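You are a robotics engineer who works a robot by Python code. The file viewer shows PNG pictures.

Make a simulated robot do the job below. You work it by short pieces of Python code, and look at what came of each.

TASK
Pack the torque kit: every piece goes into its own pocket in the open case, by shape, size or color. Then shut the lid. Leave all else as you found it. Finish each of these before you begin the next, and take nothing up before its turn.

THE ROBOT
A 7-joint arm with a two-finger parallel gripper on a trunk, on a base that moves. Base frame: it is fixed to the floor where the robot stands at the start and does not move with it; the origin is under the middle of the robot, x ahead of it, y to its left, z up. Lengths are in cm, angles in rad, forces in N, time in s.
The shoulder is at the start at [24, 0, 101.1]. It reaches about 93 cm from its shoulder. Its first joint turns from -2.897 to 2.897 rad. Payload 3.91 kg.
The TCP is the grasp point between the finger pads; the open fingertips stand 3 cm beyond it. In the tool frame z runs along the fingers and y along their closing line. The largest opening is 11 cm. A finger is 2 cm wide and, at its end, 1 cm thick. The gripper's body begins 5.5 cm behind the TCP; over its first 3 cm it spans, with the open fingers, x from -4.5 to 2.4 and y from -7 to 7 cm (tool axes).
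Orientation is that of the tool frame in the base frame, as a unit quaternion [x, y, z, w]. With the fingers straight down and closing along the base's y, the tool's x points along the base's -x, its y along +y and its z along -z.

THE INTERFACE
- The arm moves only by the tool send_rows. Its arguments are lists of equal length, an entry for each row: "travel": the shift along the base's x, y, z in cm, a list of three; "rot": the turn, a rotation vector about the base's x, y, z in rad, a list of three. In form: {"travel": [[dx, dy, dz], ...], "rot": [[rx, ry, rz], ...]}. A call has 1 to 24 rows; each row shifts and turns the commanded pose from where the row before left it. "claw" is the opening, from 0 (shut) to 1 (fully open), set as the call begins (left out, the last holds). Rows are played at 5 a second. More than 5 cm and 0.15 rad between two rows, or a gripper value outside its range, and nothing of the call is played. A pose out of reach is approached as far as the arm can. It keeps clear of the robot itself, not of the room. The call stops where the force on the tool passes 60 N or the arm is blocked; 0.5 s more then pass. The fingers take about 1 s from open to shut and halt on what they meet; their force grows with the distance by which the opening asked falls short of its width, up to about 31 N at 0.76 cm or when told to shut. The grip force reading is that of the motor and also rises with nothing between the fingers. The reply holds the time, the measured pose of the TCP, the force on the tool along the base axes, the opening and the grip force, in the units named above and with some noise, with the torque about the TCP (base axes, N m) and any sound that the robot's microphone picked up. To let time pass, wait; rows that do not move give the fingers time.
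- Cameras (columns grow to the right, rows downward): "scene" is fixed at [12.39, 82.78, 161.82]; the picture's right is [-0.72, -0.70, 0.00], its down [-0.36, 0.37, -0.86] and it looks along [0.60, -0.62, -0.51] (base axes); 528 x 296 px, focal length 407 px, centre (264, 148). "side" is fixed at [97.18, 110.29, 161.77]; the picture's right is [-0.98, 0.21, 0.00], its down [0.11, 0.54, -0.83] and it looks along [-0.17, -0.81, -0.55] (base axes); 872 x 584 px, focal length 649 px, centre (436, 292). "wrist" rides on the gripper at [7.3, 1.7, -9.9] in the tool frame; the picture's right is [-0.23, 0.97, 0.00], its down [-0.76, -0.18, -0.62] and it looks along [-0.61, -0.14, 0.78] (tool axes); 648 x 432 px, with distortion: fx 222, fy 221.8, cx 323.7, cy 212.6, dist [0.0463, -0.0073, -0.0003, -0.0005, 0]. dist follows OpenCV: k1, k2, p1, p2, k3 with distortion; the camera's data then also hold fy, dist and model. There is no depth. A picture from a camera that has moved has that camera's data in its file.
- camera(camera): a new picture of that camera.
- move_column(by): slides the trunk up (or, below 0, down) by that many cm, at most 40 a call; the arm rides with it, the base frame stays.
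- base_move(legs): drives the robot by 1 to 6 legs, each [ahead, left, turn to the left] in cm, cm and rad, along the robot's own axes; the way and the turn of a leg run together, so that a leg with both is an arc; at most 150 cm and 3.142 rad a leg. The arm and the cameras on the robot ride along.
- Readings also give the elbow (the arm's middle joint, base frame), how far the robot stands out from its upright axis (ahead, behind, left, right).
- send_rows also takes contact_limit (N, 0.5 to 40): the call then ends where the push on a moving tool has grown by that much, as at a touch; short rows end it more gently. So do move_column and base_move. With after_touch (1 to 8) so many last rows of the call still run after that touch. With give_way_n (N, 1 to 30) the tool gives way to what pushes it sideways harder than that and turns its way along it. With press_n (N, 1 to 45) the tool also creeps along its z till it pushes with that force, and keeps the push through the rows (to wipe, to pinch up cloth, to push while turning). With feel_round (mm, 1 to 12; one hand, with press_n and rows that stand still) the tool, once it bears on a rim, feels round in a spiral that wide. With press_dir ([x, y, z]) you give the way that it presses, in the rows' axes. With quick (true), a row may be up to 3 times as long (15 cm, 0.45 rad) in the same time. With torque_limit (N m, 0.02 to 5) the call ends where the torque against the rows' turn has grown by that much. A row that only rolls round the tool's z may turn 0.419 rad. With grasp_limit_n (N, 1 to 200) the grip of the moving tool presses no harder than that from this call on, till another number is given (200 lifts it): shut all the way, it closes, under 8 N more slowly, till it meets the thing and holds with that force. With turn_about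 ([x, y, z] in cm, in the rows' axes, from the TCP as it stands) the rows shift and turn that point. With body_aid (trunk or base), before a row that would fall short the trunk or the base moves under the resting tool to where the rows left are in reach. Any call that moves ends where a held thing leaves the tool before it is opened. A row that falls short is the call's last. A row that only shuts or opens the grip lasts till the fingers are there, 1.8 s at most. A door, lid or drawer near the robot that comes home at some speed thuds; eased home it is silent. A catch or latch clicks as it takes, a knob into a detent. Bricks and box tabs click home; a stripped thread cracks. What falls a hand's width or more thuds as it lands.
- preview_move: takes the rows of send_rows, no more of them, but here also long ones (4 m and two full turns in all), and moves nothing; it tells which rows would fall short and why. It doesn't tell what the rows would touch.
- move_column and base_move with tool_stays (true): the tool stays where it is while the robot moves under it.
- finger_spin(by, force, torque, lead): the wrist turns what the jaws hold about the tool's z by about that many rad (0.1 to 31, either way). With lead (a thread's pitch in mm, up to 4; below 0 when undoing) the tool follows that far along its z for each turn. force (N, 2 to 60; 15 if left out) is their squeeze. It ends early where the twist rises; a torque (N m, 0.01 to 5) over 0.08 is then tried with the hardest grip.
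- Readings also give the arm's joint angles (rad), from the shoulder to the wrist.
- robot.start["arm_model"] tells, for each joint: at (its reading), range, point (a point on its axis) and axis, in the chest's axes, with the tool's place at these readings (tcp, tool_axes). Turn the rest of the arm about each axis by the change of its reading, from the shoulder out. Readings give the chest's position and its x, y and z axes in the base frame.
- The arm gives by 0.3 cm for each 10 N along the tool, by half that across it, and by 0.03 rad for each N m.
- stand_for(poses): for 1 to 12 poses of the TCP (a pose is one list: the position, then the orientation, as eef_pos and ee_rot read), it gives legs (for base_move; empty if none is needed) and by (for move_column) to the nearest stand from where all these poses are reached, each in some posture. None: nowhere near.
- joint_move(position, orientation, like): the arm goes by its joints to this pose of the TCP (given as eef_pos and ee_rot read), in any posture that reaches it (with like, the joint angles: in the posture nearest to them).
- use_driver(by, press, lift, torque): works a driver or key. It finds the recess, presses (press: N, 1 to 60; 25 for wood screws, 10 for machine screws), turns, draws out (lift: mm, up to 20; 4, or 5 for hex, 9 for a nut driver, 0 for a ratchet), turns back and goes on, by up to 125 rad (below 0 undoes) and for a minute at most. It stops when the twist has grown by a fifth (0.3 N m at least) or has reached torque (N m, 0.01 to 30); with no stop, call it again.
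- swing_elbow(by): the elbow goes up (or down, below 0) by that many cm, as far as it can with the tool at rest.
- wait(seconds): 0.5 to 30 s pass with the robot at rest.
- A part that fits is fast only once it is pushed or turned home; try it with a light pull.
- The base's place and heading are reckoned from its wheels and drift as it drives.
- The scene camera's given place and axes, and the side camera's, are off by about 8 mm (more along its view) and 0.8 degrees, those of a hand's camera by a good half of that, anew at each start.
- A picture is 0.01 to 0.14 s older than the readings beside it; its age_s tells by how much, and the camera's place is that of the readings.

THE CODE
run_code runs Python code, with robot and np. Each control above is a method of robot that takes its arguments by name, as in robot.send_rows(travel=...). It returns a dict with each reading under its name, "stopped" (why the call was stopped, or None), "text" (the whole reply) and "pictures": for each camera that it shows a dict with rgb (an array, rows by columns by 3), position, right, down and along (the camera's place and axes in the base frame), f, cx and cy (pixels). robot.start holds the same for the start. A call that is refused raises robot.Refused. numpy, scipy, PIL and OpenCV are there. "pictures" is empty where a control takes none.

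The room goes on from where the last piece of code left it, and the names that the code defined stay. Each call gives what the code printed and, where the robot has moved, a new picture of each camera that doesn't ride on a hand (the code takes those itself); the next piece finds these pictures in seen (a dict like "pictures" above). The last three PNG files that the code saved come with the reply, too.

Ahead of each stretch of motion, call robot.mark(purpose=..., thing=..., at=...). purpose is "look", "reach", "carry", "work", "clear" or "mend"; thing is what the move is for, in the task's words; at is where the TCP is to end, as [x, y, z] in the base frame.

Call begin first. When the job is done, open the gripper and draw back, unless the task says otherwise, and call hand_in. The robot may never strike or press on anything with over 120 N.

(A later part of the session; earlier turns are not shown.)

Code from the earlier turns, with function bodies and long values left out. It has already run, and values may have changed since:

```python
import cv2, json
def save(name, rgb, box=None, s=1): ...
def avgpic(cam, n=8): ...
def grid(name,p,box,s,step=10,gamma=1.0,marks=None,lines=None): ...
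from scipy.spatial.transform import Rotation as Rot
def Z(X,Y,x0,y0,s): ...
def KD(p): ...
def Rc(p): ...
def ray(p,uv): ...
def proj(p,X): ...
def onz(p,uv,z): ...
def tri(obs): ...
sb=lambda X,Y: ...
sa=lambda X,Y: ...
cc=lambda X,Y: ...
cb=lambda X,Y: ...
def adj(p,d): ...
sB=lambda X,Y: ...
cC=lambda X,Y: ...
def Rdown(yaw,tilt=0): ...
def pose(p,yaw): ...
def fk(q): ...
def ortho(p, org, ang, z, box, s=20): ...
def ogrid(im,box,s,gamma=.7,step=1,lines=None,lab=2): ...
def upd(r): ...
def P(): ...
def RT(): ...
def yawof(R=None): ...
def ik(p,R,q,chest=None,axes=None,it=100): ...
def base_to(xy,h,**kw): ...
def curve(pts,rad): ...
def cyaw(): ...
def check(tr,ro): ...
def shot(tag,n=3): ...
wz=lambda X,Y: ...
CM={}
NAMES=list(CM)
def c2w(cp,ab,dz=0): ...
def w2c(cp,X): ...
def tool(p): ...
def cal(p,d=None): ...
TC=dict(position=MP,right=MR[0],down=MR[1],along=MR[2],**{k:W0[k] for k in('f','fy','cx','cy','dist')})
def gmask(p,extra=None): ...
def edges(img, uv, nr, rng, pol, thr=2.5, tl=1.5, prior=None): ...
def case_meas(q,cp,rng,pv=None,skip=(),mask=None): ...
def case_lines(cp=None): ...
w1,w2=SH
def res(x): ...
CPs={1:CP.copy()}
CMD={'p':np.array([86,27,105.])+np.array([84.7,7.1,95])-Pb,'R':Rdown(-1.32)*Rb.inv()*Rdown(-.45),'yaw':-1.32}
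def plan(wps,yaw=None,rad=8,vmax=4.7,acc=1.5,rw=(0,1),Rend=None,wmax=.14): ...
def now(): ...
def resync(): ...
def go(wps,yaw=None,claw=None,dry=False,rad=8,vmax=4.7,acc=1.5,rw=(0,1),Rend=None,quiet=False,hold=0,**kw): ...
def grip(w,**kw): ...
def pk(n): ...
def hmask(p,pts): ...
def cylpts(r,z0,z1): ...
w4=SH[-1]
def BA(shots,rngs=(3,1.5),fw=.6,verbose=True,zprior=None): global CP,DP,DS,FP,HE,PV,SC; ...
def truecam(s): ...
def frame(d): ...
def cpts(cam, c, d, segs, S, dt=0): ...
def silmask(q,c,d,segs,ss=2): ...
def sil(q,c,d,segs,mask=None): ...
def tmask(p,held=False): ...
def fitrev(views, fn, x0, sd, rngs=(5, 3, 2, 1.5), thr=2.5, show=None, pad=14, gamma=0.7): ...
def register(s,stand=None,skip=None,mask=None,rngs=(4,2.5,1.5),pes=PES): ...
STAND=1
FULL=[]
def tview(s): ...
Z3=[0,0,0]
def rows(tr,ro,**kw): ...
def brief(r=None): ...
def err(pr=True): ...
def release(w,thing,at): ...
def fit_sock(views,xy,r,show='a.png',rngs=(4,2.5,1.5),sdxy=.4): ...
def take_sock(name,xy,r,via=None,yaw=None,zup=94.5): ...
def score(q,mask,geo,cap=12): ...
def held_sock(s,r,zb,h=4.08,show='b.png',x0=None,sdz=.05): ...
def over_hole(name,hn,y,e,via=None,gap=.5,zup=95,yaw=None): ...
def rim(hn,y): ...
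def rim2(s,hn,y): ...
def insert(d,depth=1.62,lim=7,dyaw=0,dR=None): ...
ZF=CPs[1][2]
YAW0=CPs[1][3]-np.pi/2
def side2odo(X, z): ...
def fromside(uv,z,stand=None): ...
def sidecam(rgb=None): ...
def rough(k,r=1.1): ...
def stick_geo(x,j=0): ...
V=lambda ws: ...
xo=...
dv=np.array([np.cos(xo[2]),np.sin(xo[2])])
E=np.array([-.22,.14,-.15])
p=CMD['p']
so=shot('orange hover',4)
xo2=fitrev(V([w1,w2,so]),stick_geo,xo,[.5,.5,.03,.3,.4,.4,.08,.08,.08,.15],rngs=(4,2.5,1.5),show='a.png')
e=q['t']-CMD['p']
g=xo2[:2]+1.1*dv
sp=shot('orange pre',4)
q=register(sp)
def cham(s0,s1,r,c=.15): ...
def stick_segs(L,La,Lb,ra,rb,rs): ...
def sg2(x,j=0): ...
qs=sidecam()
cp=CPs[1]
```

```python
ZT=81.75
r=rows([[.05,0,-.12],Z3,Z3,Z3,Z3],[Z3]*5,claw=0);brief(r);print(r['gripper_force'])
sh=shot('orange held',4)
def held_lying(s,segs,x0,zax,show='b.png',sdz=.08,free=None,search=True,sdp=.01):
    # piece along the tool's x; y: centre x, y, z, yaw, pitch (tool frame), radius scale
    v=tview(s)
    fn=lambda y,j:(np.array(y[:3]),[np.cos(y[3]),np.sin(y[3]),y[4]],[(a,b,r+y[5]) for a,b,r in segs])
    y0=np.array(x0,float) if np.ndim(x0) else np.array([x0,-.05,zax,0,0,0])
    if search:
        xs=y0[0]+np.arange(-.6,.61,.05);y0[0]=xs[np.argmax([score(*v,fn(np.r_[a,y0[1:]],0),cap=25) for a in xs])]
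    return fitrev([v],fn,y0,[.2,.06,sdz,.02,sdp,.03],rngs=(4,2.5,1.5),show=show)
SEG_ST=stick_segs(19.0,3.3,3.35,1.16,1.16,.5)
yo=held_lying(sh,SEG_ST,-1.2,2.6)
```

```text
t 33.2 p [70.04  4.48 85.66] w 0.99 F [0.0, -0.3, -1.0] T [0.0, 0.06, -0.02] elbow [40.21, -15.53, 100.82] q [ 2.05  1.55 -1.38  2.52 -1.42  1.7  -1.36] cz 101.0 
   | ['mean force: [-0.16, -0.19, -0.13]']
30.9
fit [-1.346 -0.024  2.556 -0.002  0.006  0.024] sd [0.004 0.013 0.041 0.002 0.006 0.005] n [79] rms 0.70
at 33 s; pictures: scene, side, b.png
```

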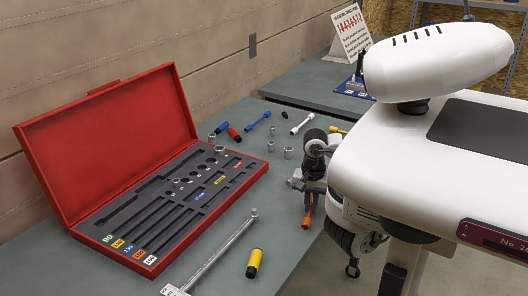

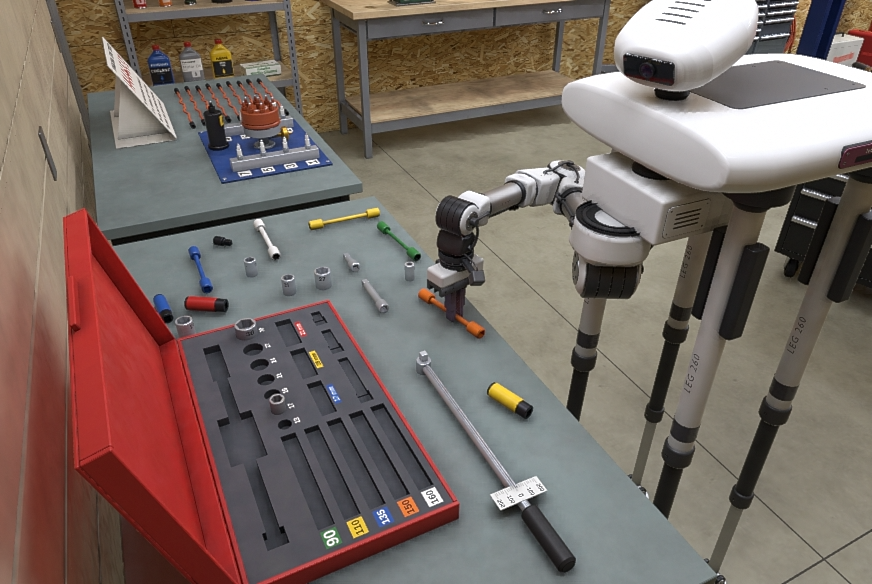

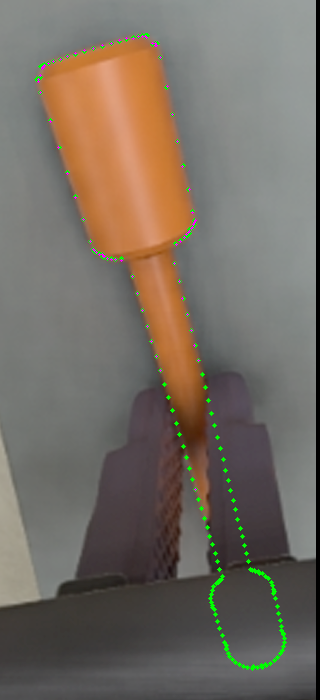

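```python
def pcen(n):
    if n+'_h' in CM:
        h,s_=pk(n+'_h'),pk(n+'_s');return np.array([(h[0]+h[1]+s_[0]+s_[1])/4,(s_[2]+h[3])/2])
    p=pk(n);return np.array([(p[0]+p[1])/2,(p[2]+p[3])/2])
def lymask(s,y,segs):
    m=gmask(s);tc=cal(TC);tc['rgb']=s['rgb']
    k=silmask(tc,np.array(y[:3]),[np.cos(y[3]),np.sin(y[3]),y[4]],[(a,b,r+.02) for a,b,r in segs],1)
    return m|cv2.dilate(k,np.ones((7,7),np.uint8))
def at_pocket(pn,y,segs,rmax,sgn=1,sdz=.05,sdp=.01):
    s=shot(pn+' rim',4);y2=held_lying(s,segs,y,None,sdz=sdz,search=False,sdp=sdp);q=register(s,mask=lymask(s,y2,segs));cp=CPs[STAND]
    H=c2w(cp,pcen(pn));c=q['t']+q['Rm']@y2[:3];ax=q['Rm']@[np.cos(y2[3]),np.sin(y2[3]),y2[4]]
    d=H-(c-[0,0,rmax]);dy=(cp[3]+np.pi/2-np.arctan2(ax[1],ax[0])+np.pi/2)%np.pi-np.pi/2
    tipgap=q['t'][2]-2.98-cp[2]
    print('to pocket',d.round(3),'in case axes',Rot.from_rotvec([0,0,-cp[3]]).apply(d).round(3),'dyaw %.4f'%dy,'slope %.4f'%ax[2],'tip gap %.2f'%tipgap)
    grid('c.png',q,(150,0,500,260),4,step=0,gamma=.7,lines=[proj(q,c2w(cp,np.concatenate([np.linspace(L[i],L[i+1],12) for i in range(4)]))) for L,n in zip(case_lines(),NAMES) if n.startswith(pn)])
    return d,dy,y2,tipgap,q
def over_pocket(name,pn,y,segs,rmax,e,gap=.5,zup=93.5,via=None,yaw=None,**kw):
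    yaw=(YAW0 if yaw is None else yaw)+y[3]
    H=c2w(CPs[STAND],pcen(pn));T=H+[0,0,gap+rmax]-Rdown(yaw).apply(y[:3])-e
    robot.mark(purpose='carry',thing=name,at=[float(T[0]),float(T[1]),float(ZF+3.1)])
    p=CMD['p'];wp=[(p[0],p[1],zup)]+(via or [])+[(T[0],T[1],zup)]
    go(wp+[T],yaw=yaw,rad=[(3.5,9)]+[14]*len(via or [])+[(9,2.5)],acc=1.2,rw=(.12,.85))
    return at_pocket(pn,y,segs,rmax,**kw)
d,dy,yo,tg,q=over_pocket('orange torque stick','st_orange',yo,SEG_ST,1.15,np.array([-.22,.12,-.15]))
```

```text
15 rows t 36.6 p [90.88 41.2  89.51] w 0.99 F [0.4, 0.2, -2.6] T [0.0, 0.01, 0.0] elbow [78.66, 7.34, 110.67] q [ 0.7   1.83 -1.55  1.81 -1.31  1.52 -0.5 ] cz 101.15 
fit [-1.347 -0.013  2.508 -0.001  0.003  0.03 ] sd [0.004 0.012 0.034 0.002 0.005 0.004] n [78] rms 0.68
reg n 177 rms 0.81 pe [-0.1    0.029  0.012  0.002 -0.001  0.002] tool [90.93 41.32 89.34] err [ 0.11  0.04 -0.17] [ 0.0081 -0.0012  0.0031]
to pocket [-0.348  0.06  -0.518] in case axes [-0.322  0.144 -0.518] dyaw -0.0025 slope 0.0047 tip gap 1.21
at 37 s; pictures: scene, side, b.png, c.png
```

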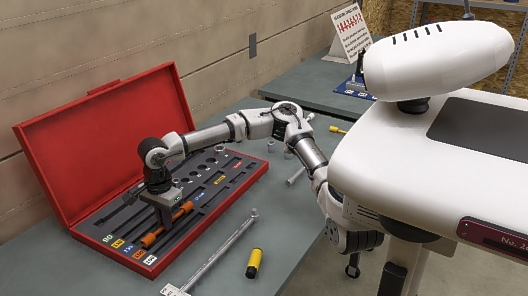

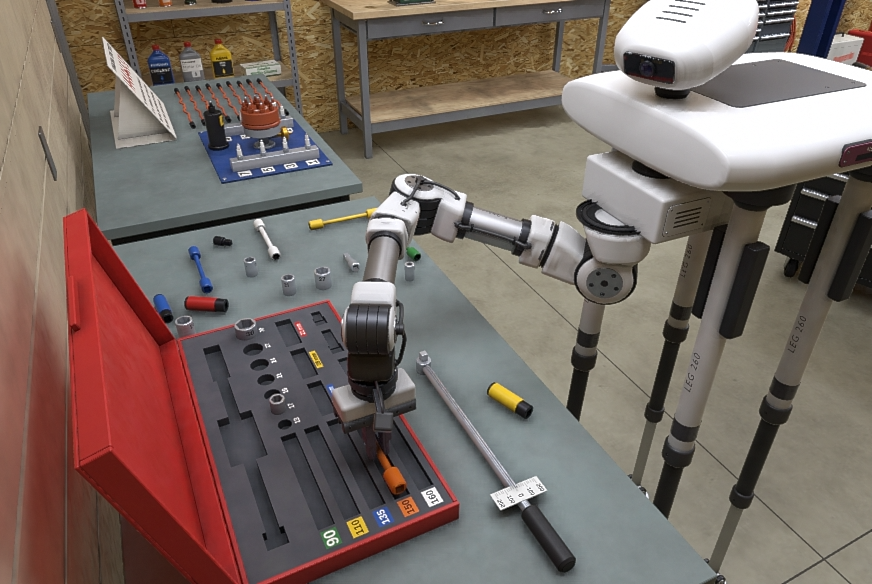

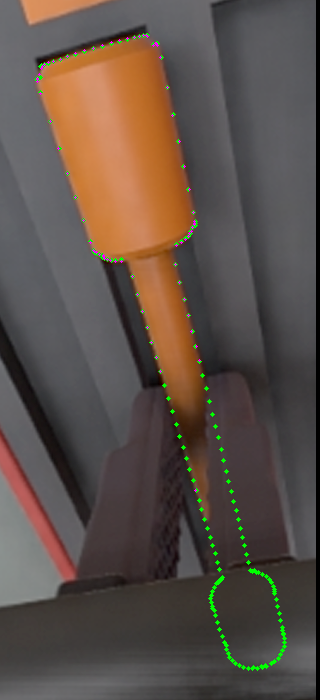

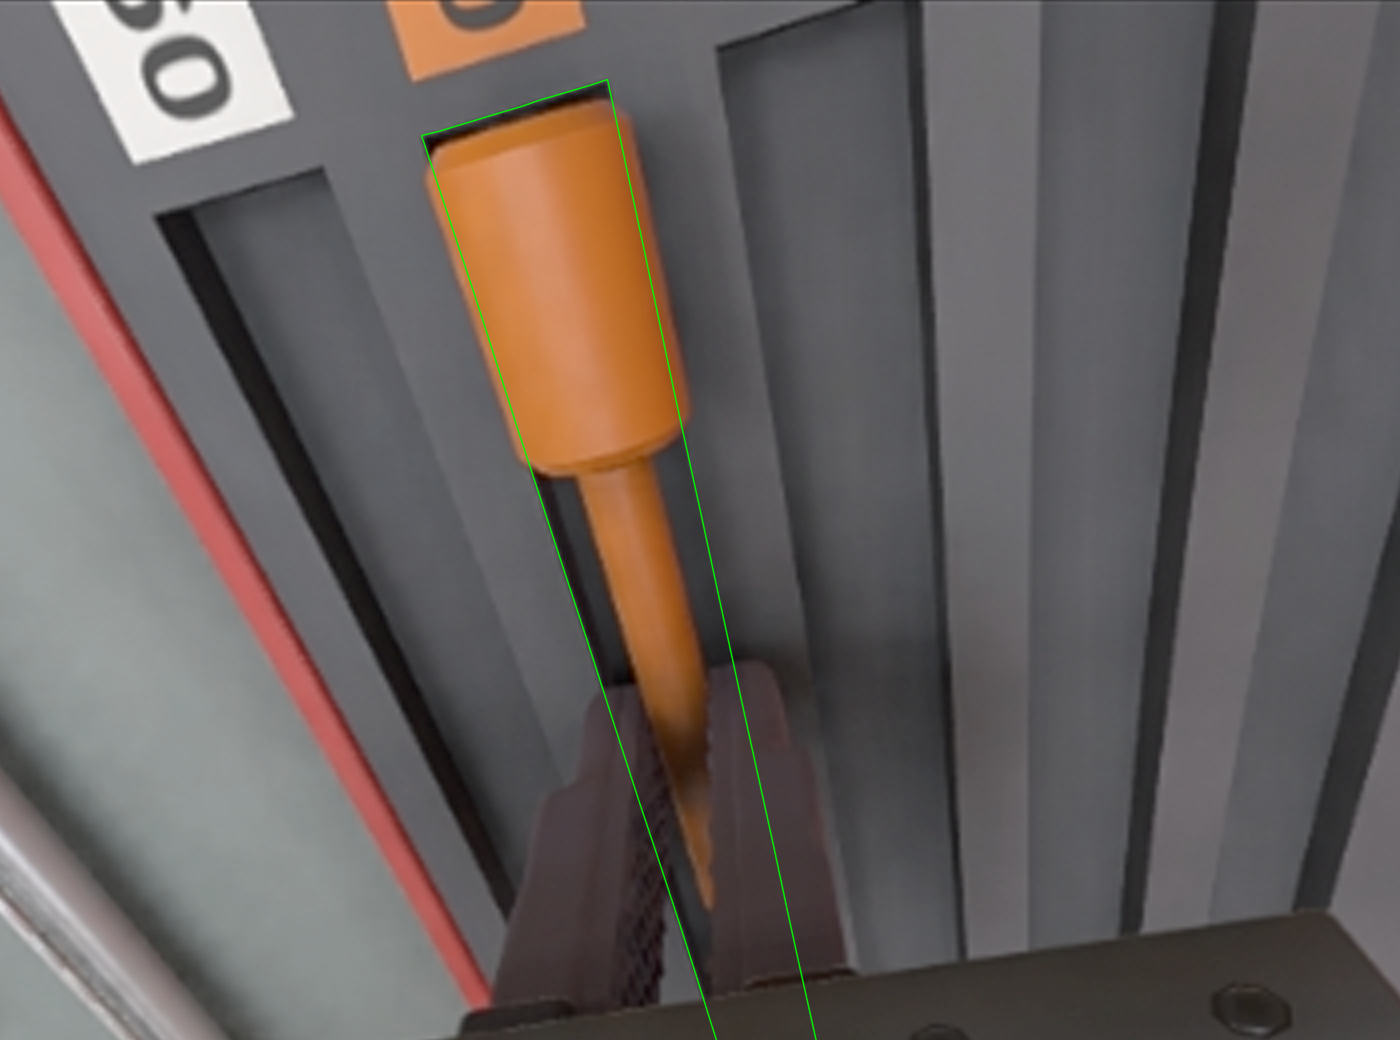

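```python
r=insert(d,depth=tg-.06+d[2],dyaw=dy,lim=6)
d2,dy2,y2,tg2,q=at_pocket('st_orange',yo,SEG_ST,1.15)
```

```text
t 38.1 p [90.38 41.4  88.41] w 0.99 F [0.1, 0.3, -2.3] T [-0.02, -0.06, 0.06] elbow [78.75, 7.18, 110.22] q [ 0.7   1.83 -1.57  1.83 -1.32  1.51 -0.48] cz 101.15 
fit [-1.348 -0.01   2.499 -0.002  0.003  0.028] sd [0.004 0.011 0.034 0.002 0.005 0.004] n [82] rms 0.72
reg n 166 rms 0.62 pe [-0.048 -0.041  0.026  0.001 -0.    -0.001] tool [90.37 41.38 88.34] err [-0.1   0.04 -0.02] [ 0.0009 -0.0008  0.001 ]
to pocket [0.216 0.022 0.464] in case axes [ 0.215 -0.032  0.464] dyaw 0.0018 slope -0.0021 tip gap 0.21
at 38 s; pictures: scene, side, b.png, c.png
```

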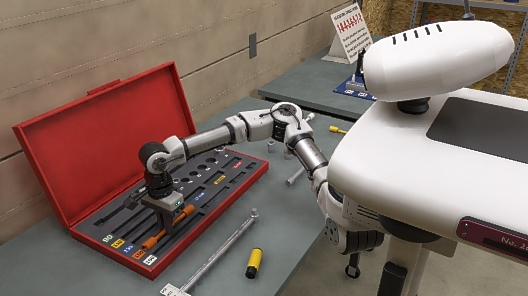

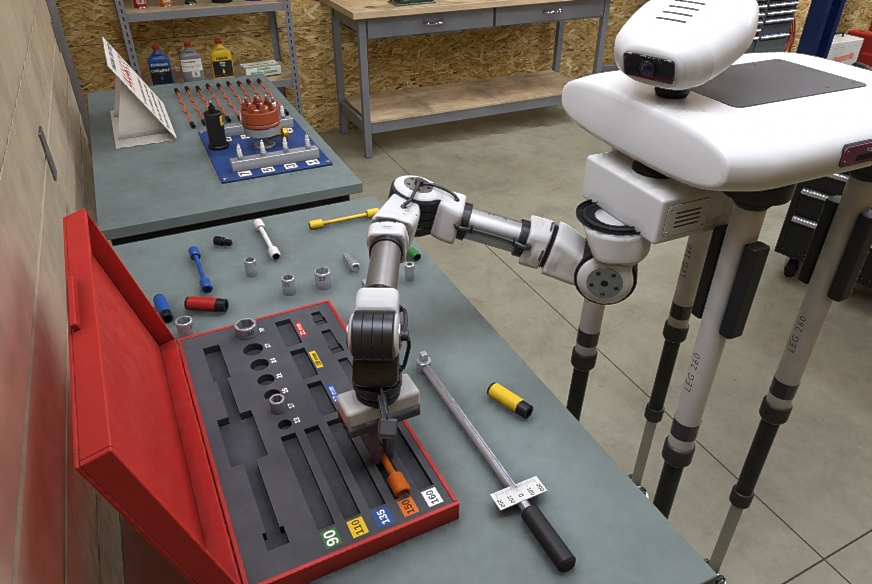

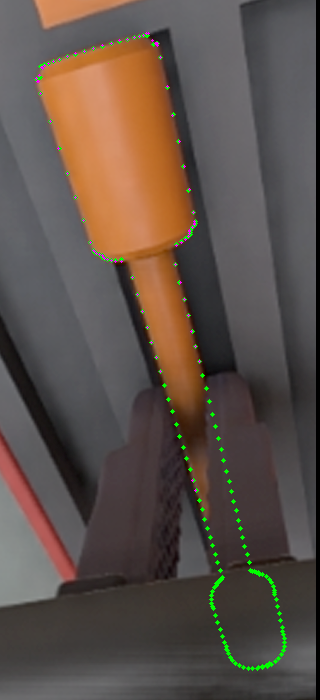

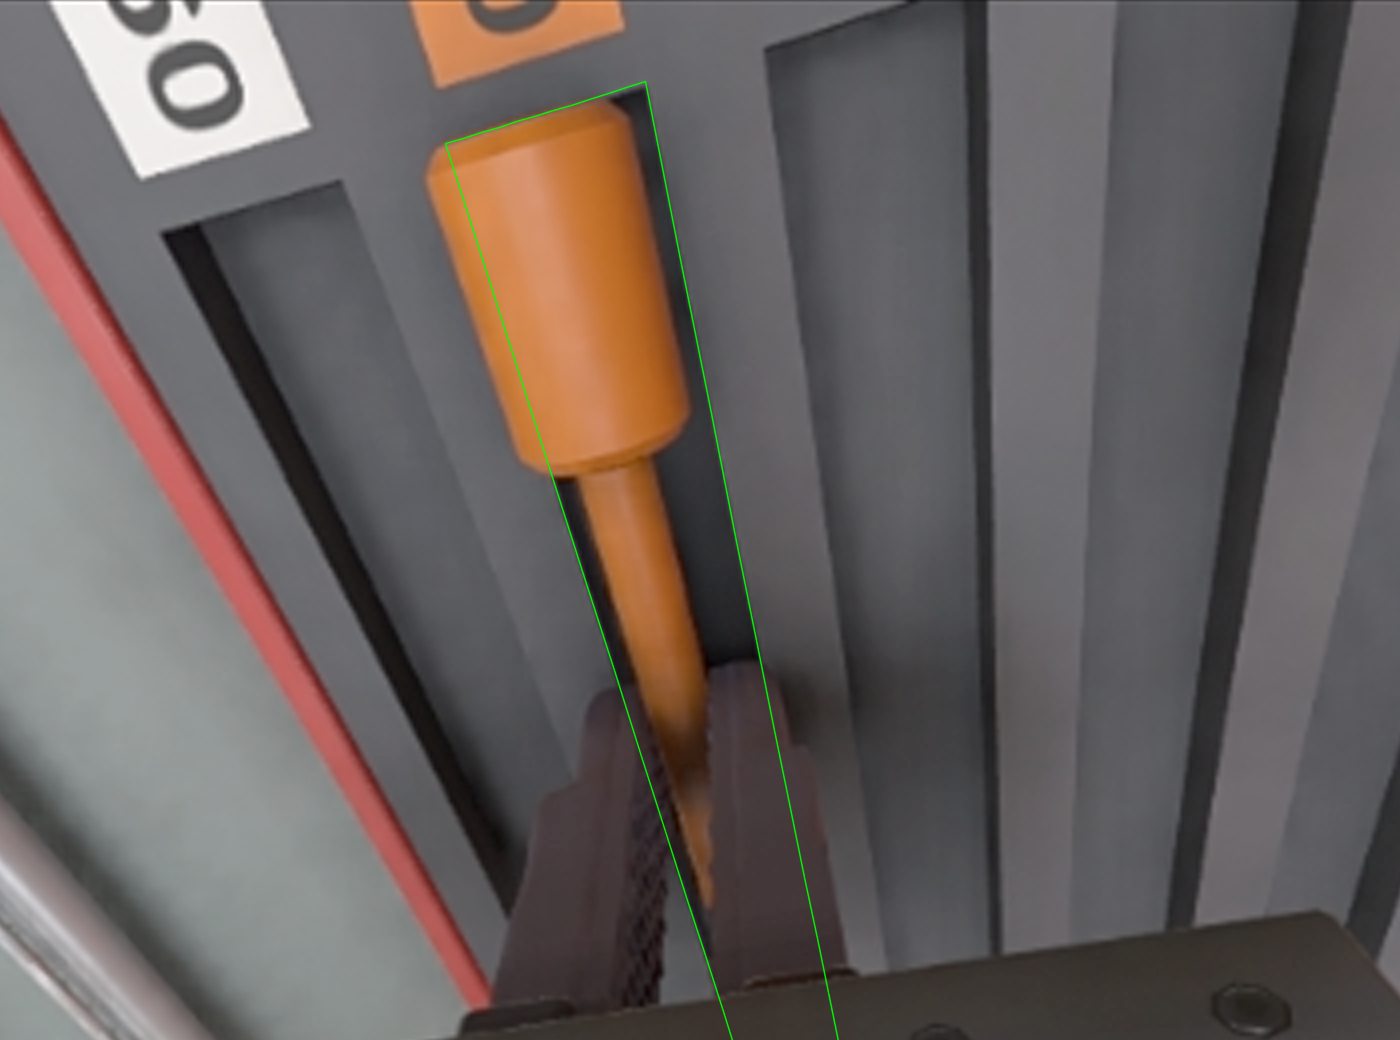

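```python
ES=np.array([-.11,.05,-.02])
release(2.6,'orange torque stick',CMD['p']+[0,0,5]);FULL.append('st_orange')
def seated(pn,segs,rmax,depth=1.1,y=None):
    s=shot(pn+' rel',3);cp=CPs[STAND];H=c2w(cp,pcen(pn),-depth+rmax);an=cp[3]+np.pi/2
    q=cal(s);k=silmask(q,H,[np.cos(an),np.sin(an),0],segs,1);q=register(s,mask=gmask(s)|cv2.dilate(k,np.ones((9,9),np.uint8)))
    fn=lambda x,j:(c2w(cp,pcen(pn)+x[:2],x[2]),[np.cos(an+x[3]),np.sin(an+x[3]),x[4]],segs)
    x=fitrev([(q,tmask(s))],fn,[0,0,rmax-depth,0,0],[.1,.15,.3,.01,.03],rngs=(4,2.5,1.5),show='b.png')
    sp=avgpic('side',4);qs=sidecam(sp['rgb']);u=proj(qs,H).astype(int);grid('c.png',qs,(u[0]-70,u[1]-70,u[0]+70,u[1]+70),6,step=0,gamma=.8)
seated('st_orange',SEG_ST,1.17)
```

```text
grip -> w 2.58 gf 0.2 F [0.3, 0.1, -0.9] T [0.0, 0.0, -0.02] t 38.9 None
reg n 151 rms 0.66 pe [-0.06  -0.016  0.017  0.001 -0.    -0.001] tool [90.36 41.39 88.33] err [-0.11  0.05 -0.03] [ 0.0006 -0.0007  0.0014]
fit [ 0.041  0.042  0.221 -0.002 -0.004] sd [0.01  0.005 0.052 0.001 0.007] n [109] rms 0.92
at 39 s; pictures: scene, side, b.png, c.png
```

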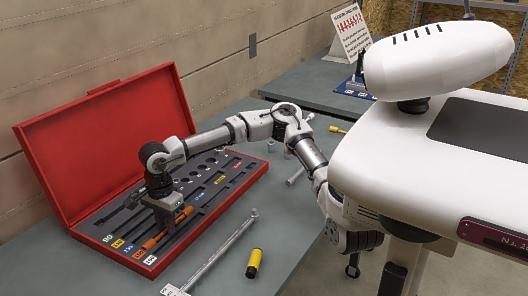

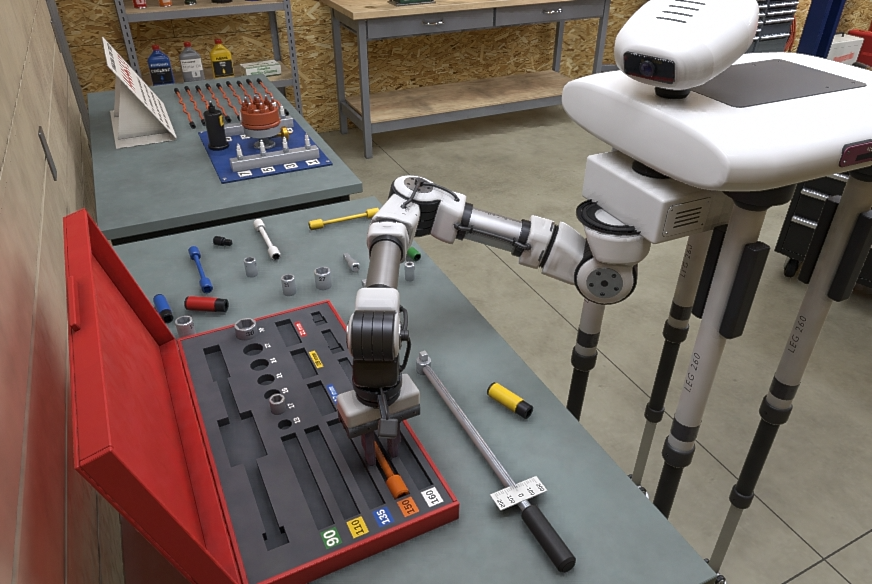

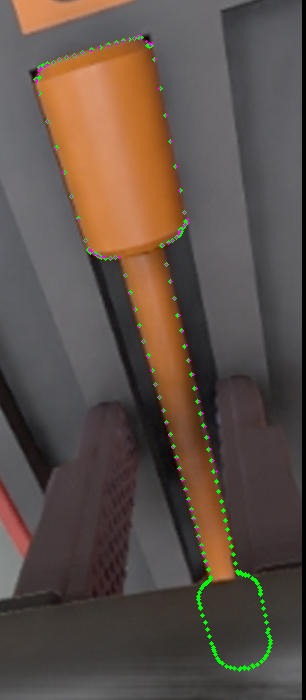

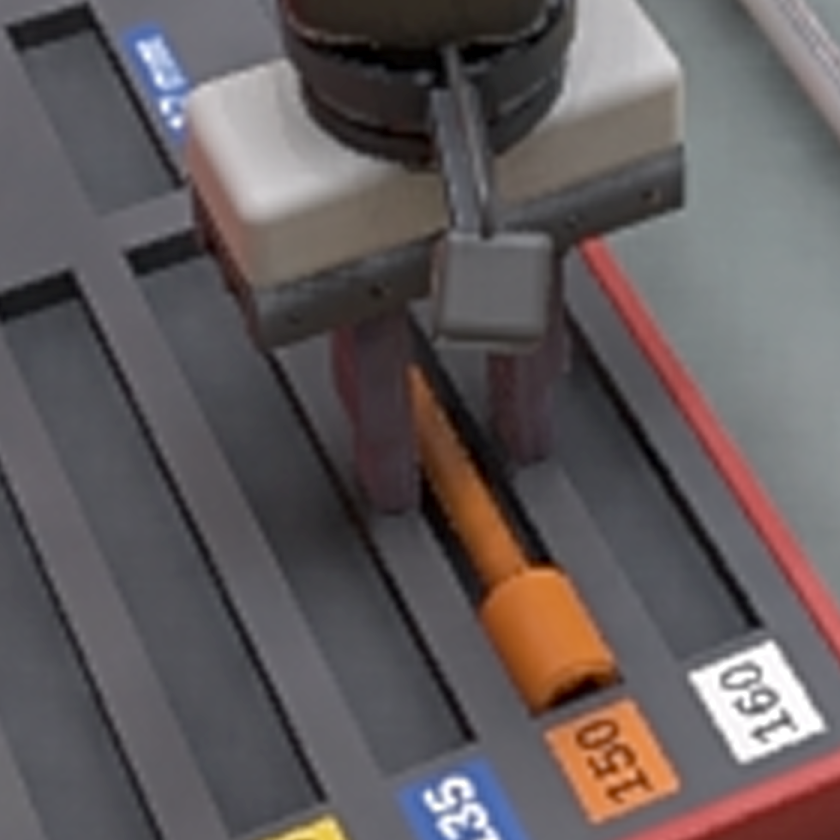

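```python
def ext_segs(L,Lh,Ld,rh,rs,rd=.7): return [(-L/2,-L/2+Ld,rd),(-L/2+Ld,L/2-Lh,rs)]+cham(L/2-Lh,L/2,rh,.12)
def eg(x,j=0): return np.array([x[0],x[1],x[8]]),[np.cos(x[2]),np.sin(x[2]),x[9]],ext_segs(*x[3:8])
c,a,L=rough('extL')
xe=fitrev(V([w1,w2,w4]),eg,[c[0],c[1],a,12.4,2.4,1.3,1.08,.85,ZT+.95,.02],[.5,.5,.03,.15,.2,.2,.06,.06,.08,.015],rngs=(6,4,2.5,1.5),show='a.png')
print(pk('extL_h'),pk('extL_s'))
```

```text
fit [85.095 -6.885  1.795 12.421  2.415  1.63   1.124  0.764 82.645  0.041] sd [0.005 0.011 0.001 0.021 0.018 0.052 0.006 0.005 0.007 0.002] n [163, 99, 138] rms 0.87
[ 2.88346519  5.21341438 29.42048264 31.89316206] [ 3.09598799  4.98761571 19.17437774 29.4204727 ]
at 39 s; pictures: a.png
```

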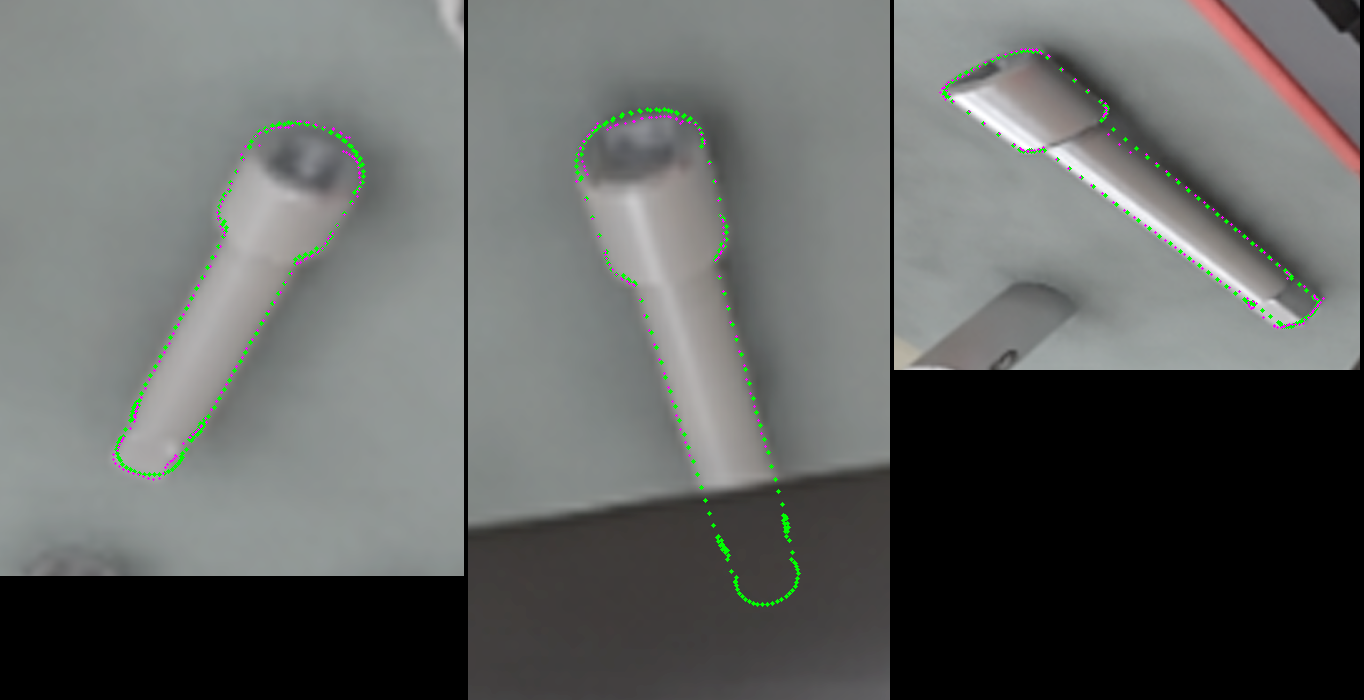

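```python
EF=np.array([-.1,.02,-.14])
def reach(name,g,yaw,claw,zup=93,via=None,r0=(3,9),acc=1.2,e=None,rw=(.12,.85),at=None):
    at=g if at is None else at
    robot.mark(purpose='reach',thing=name,at=[float(v) for v in at]);g=np.array(g)-(EF if e is None else e);p=CMD['p']
    return go([(p[0],p[1],zup)]+(via or [])+[(g[0],g[1],max(zup,g[2]+2)),g],yaw=yaw,rad=[r0]+[14]*len(via or [])+[(9,4)],claw=claw,acc=acc,rw=rw)
dv=np.array([np.cos(xe[2]),np.sin(xe[2])]);g=np.r_[xe[:2]+.8*dv,85.28]
reach('long extension',g,xe[2]-np.pi,3.4)
sp=shot('extL pre',3);q=register(sp)
xe2=fitrev(V([sp]),eg,xe,[.3,.3,.03,.02,.1,.1,.04,.04,.03,.005],rngs=(5,3,2,1.5),show='a.png')
print('in tool',q['Rm'].T@(np.r_[xe2[:2],xe2[8]]-q['t']))
sp_=avgpic('side',4);grid('c.png',sp_,(300,380,470,540),6,step=0,gamma=.8)
```

```text
16 rows t 42.6 p [84.93 -5.99 85.65] w 3.38 F [-0.5, 0.5, 0.2] T [-0.05, 0.0, -0.01] elbow [49.78, -15.76, 103.88] q [ 1.78  1.63 -1.48  1.93 -1.48  1.63 -1.42] cz 101.16 
case not seen
reg n 2 rms 0.00 pe [0. 0. 0. 0. 0. 0.] tool [84.77 -5.98 85.51] err [-0.25  0.14  0.09] [ 0.0014  0.0005 -0.0017]
fit [85.143 -6.866  1.798 12.418  2.361  1.69   1.139  0.8   82.64   0.04 ] sd [0.005 0.014 0.001 0.02  0.015 0.048 0.006 0.005 0.029 0.005] n [107] rms 0.53
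in tool [-0.946455    0.17186169  2.86568221]
at 43 s; pictures: scene, side, a.png, c.png
```

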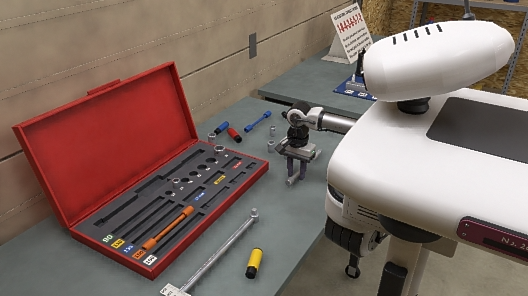

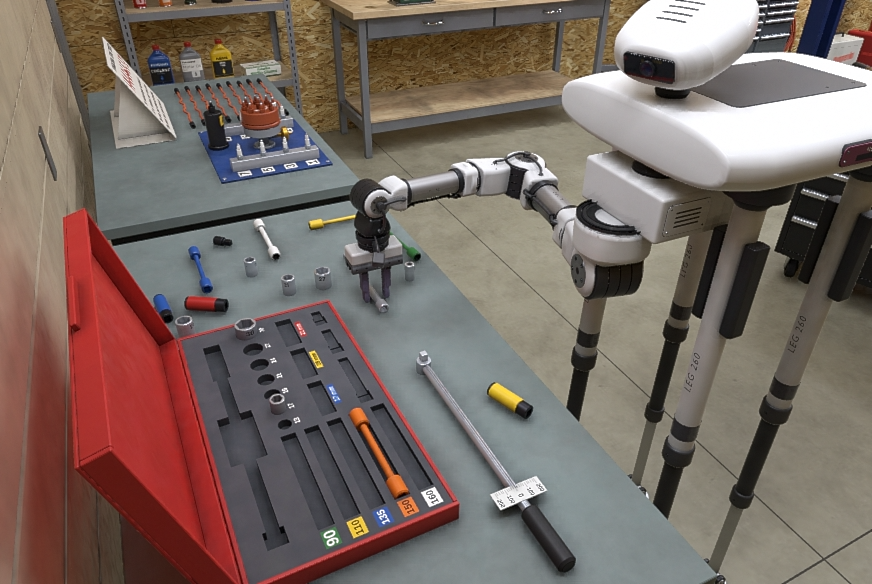

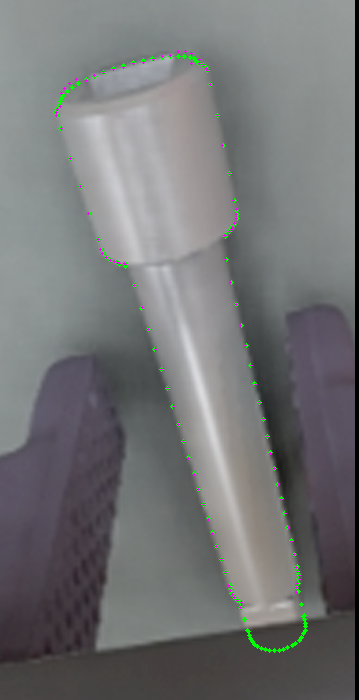

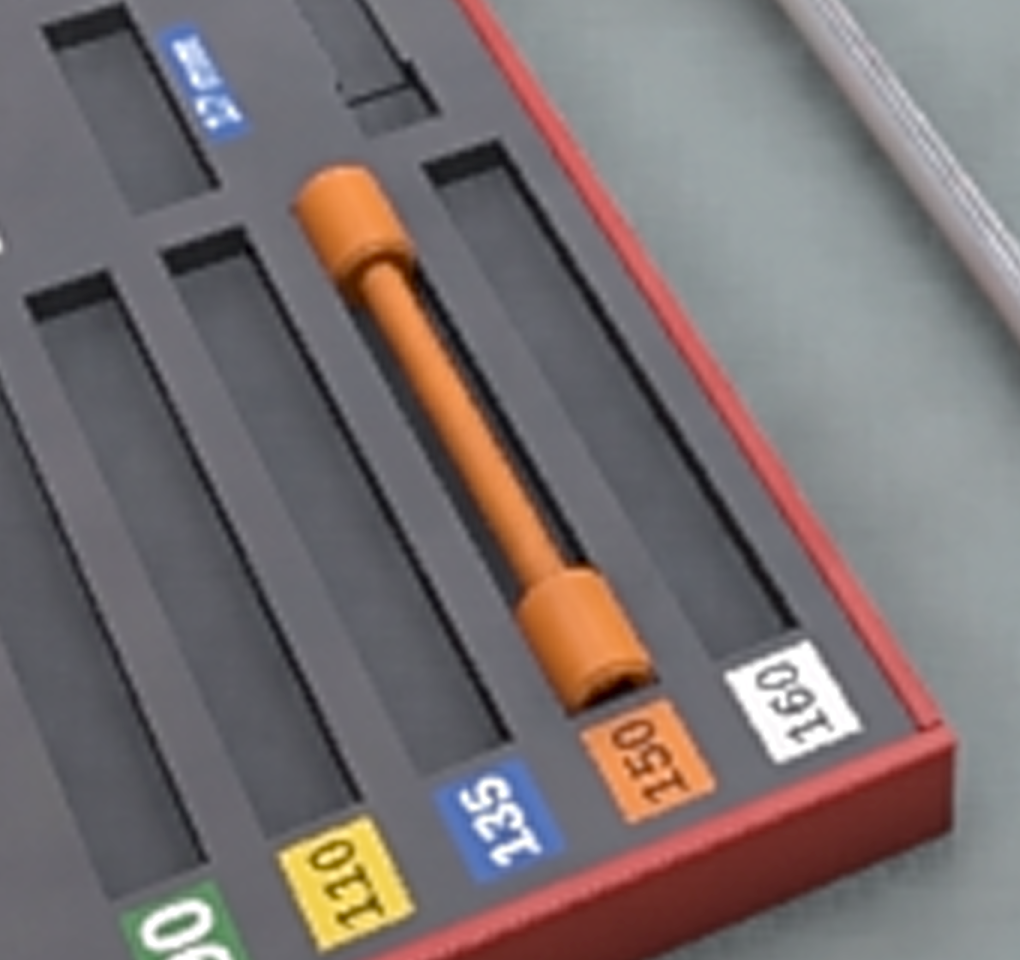

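```python
def close(d=(0,0,0),dyaw=0,n=5):
    d=np.array(d,float);r=rows([list(map(float,d*.7)),list(map(float,d*.3))]+[Z3]*(n-2),[[0,0,float(dyaw*.7)],[0,0,float(dyaw*.3)]]+[Z3]*(n-2),claw=0);brief();print('gf',r['gripper_force']);return r
close([.15,.03,-.3])
sh=shot('extL held',4)
SEG_EL=ext_segs(12.5,2.38,1.6,1.11,.79)
ye=held_lying(sh,SEG_EL,[-.95,-.03,2.6,0,-.04,0],None)
```

```text
t 43.7 p [84.86 -6.03 85.43] w 1.52 F [-2.1, 1.4, 4.4] T [0.0, 0.03, -0.03] elbow [50.1, -15.39, 103.65] q [ 1.77  1.63 -1.49  1.92 -1.48  1.62 -1.43] cz 101.16 
gf 30.7
fit [-1.011 -0.017  2.71  -0.003 -0.038  0.017] sd [0.014 0.01  0.057 0.002 0.007 0.007] n [76] rms 0.69
at 44 s; pictures: scene, side, b.png
```

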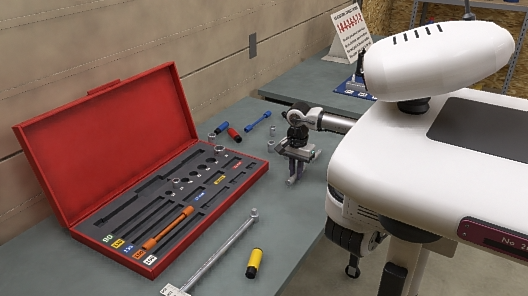

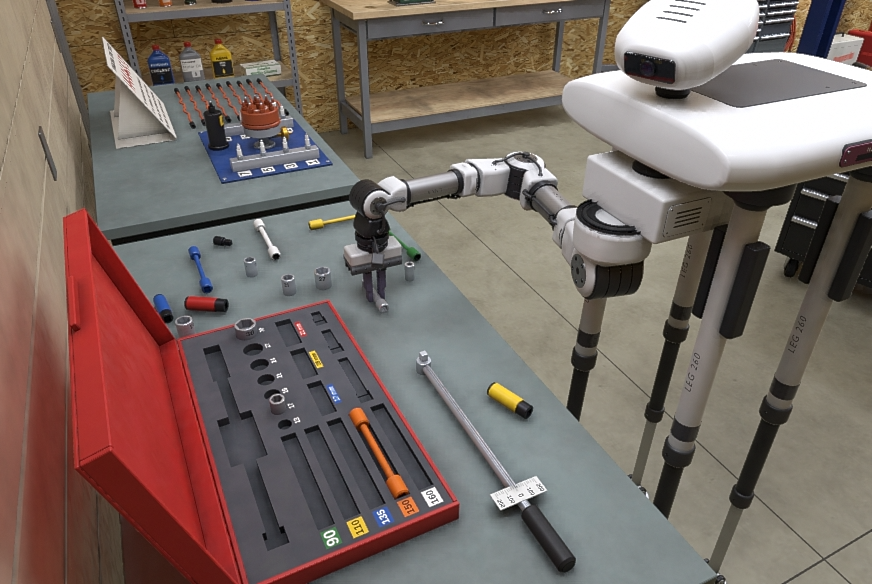

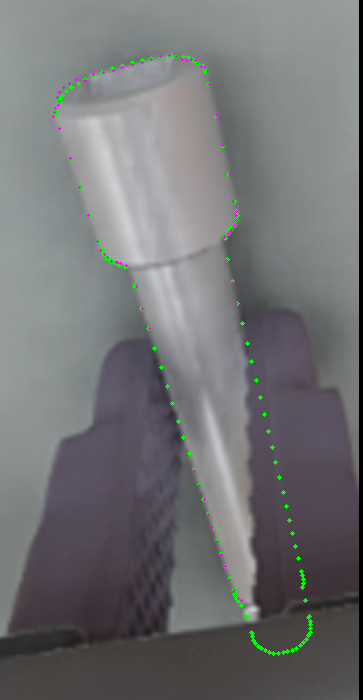

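```python
d,dy,ye,tg,q=over_pocket('long extension','extL',ye,SEG_EL,1.0,ES,gap=.5,zup=92.5)
print('with slow offset',d+(q['t']-CMD['p']-ES))
```

```text
12 rows t 46.5 p [92.39 23.43 89.52] w 1.52 F [0.1, -0.1, -2.6] T [-0.02, 0.01, 0.01] elbow [70.23, -5.48, 109.14] q [ 1.13  1.78 -1.48  1.92 -1.35  1.58 -0.8 ] cz 101.15 
fit [-0.966 -0.01   2.706 -0.003 -0.046  0.032] sd [0.011 0.008 0.039 0.002 0.006 0.006] n [76] rms 0.69
reg n 185 rms 0.75 pe [-0.004  0.092  0.09  -0.001 -0.001 -0.002] tool [92.33 23.46 89.39] err [-0.03  0.06  0.01] [ 0.0018 -0.0033 -0.0017]
to pocket [-0.08  -0.06  -0.536] in case axes [-0.092 -0.038 -0.536] dyaw 0.0012 slope 0.0473 tip gap 1.26
with slow offset [-0.00286841 -0.04972677 -0.50312785]
at 47 s; pictures: scene, side, b.png, c.png
```

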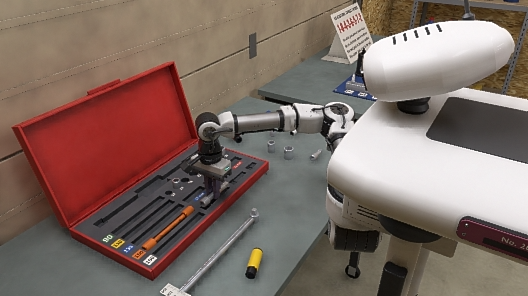

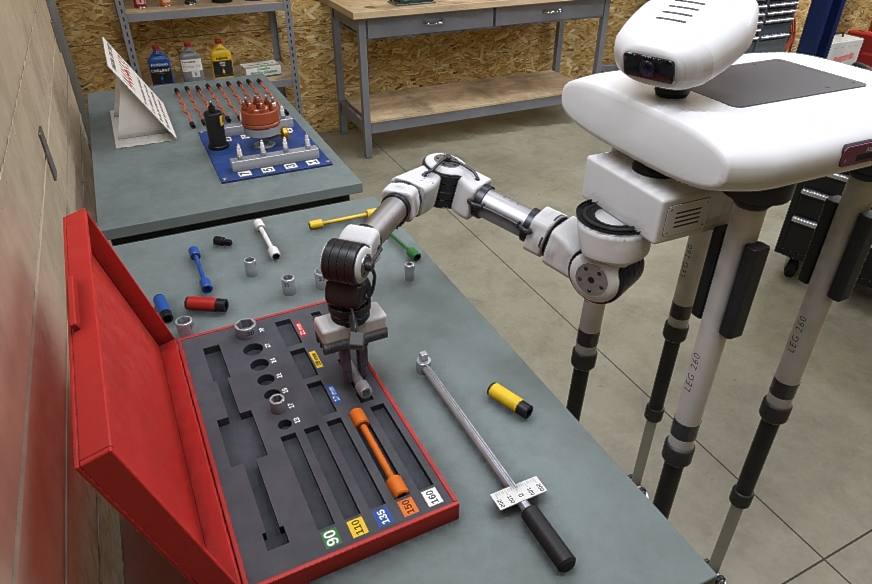

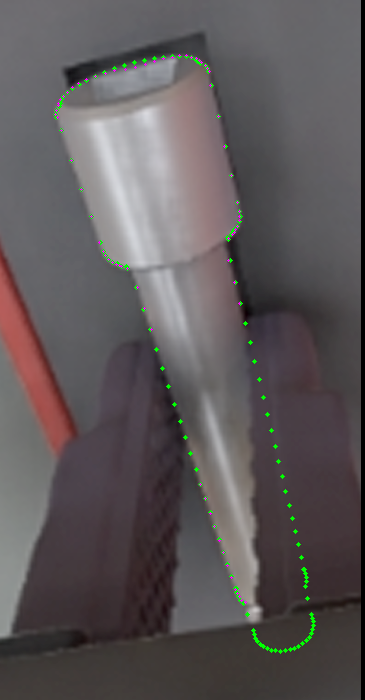

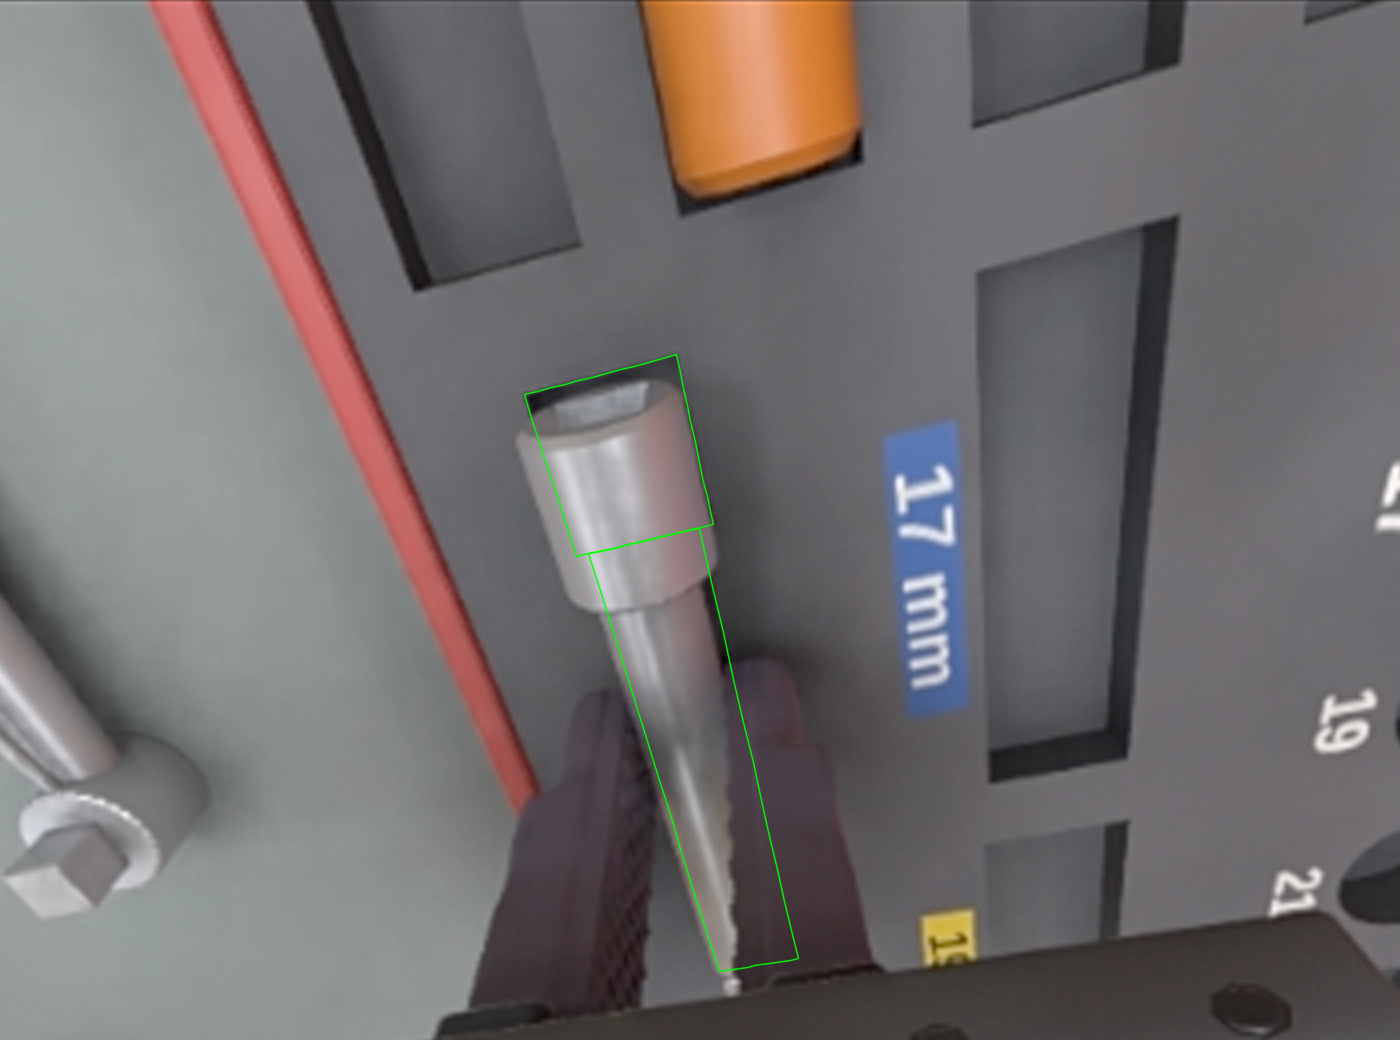

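```python
def cax(a,b,z=0): return Rot.from_rotvec([0,0,CPs[STAND][3]]).apply([a,b,z])
def blend(d,q,k=.6): return d+k*(q['t']-CMD['p']-ES)
dd=blend(d,q)+cax(0,.04)
r=insert(dd,depth=tg-.1+d[2],dyaw=dy,lim=6)
d2,dy2,y2,tg2,q=at_pocket('extL',ye,SEG_EL,1.0)
```

```text
t 48.0 p [92.22 23.41 88.3 ] w 1.52 F [1.4, 0.3, 0.3] T [-0.04, 0.0, 0.0] elbow [70.44, -5.66, 108.06] q [ 1.13  1.77 -1.5   1.94 -1.36  1.56 -0.79] cz 101.16 
fit [-0.996 -0.012  2.746 -0.003 -0.044  0.034] sd [0.012 0.009 0.038 0.002 0.006 0.006] n [76] rms 0.75
reg n 173 rms 0.78 pe [-0.068  0.089  0.051 -0.    -0.001 -0.001] tool [92.18 23.48 88.35] err [-0.14  0.09  0.11] [ 0.0015 -0.0029 -0.0025]
to pocket [ 0.069 -0.043  0.55 ] in case axes [ 0.056 -0.059  0.55 ] dyaw 0.0010 slope 0.0445 tip gap 0.22
at 48 s; pictures: scene, side, b.png, c.png
```

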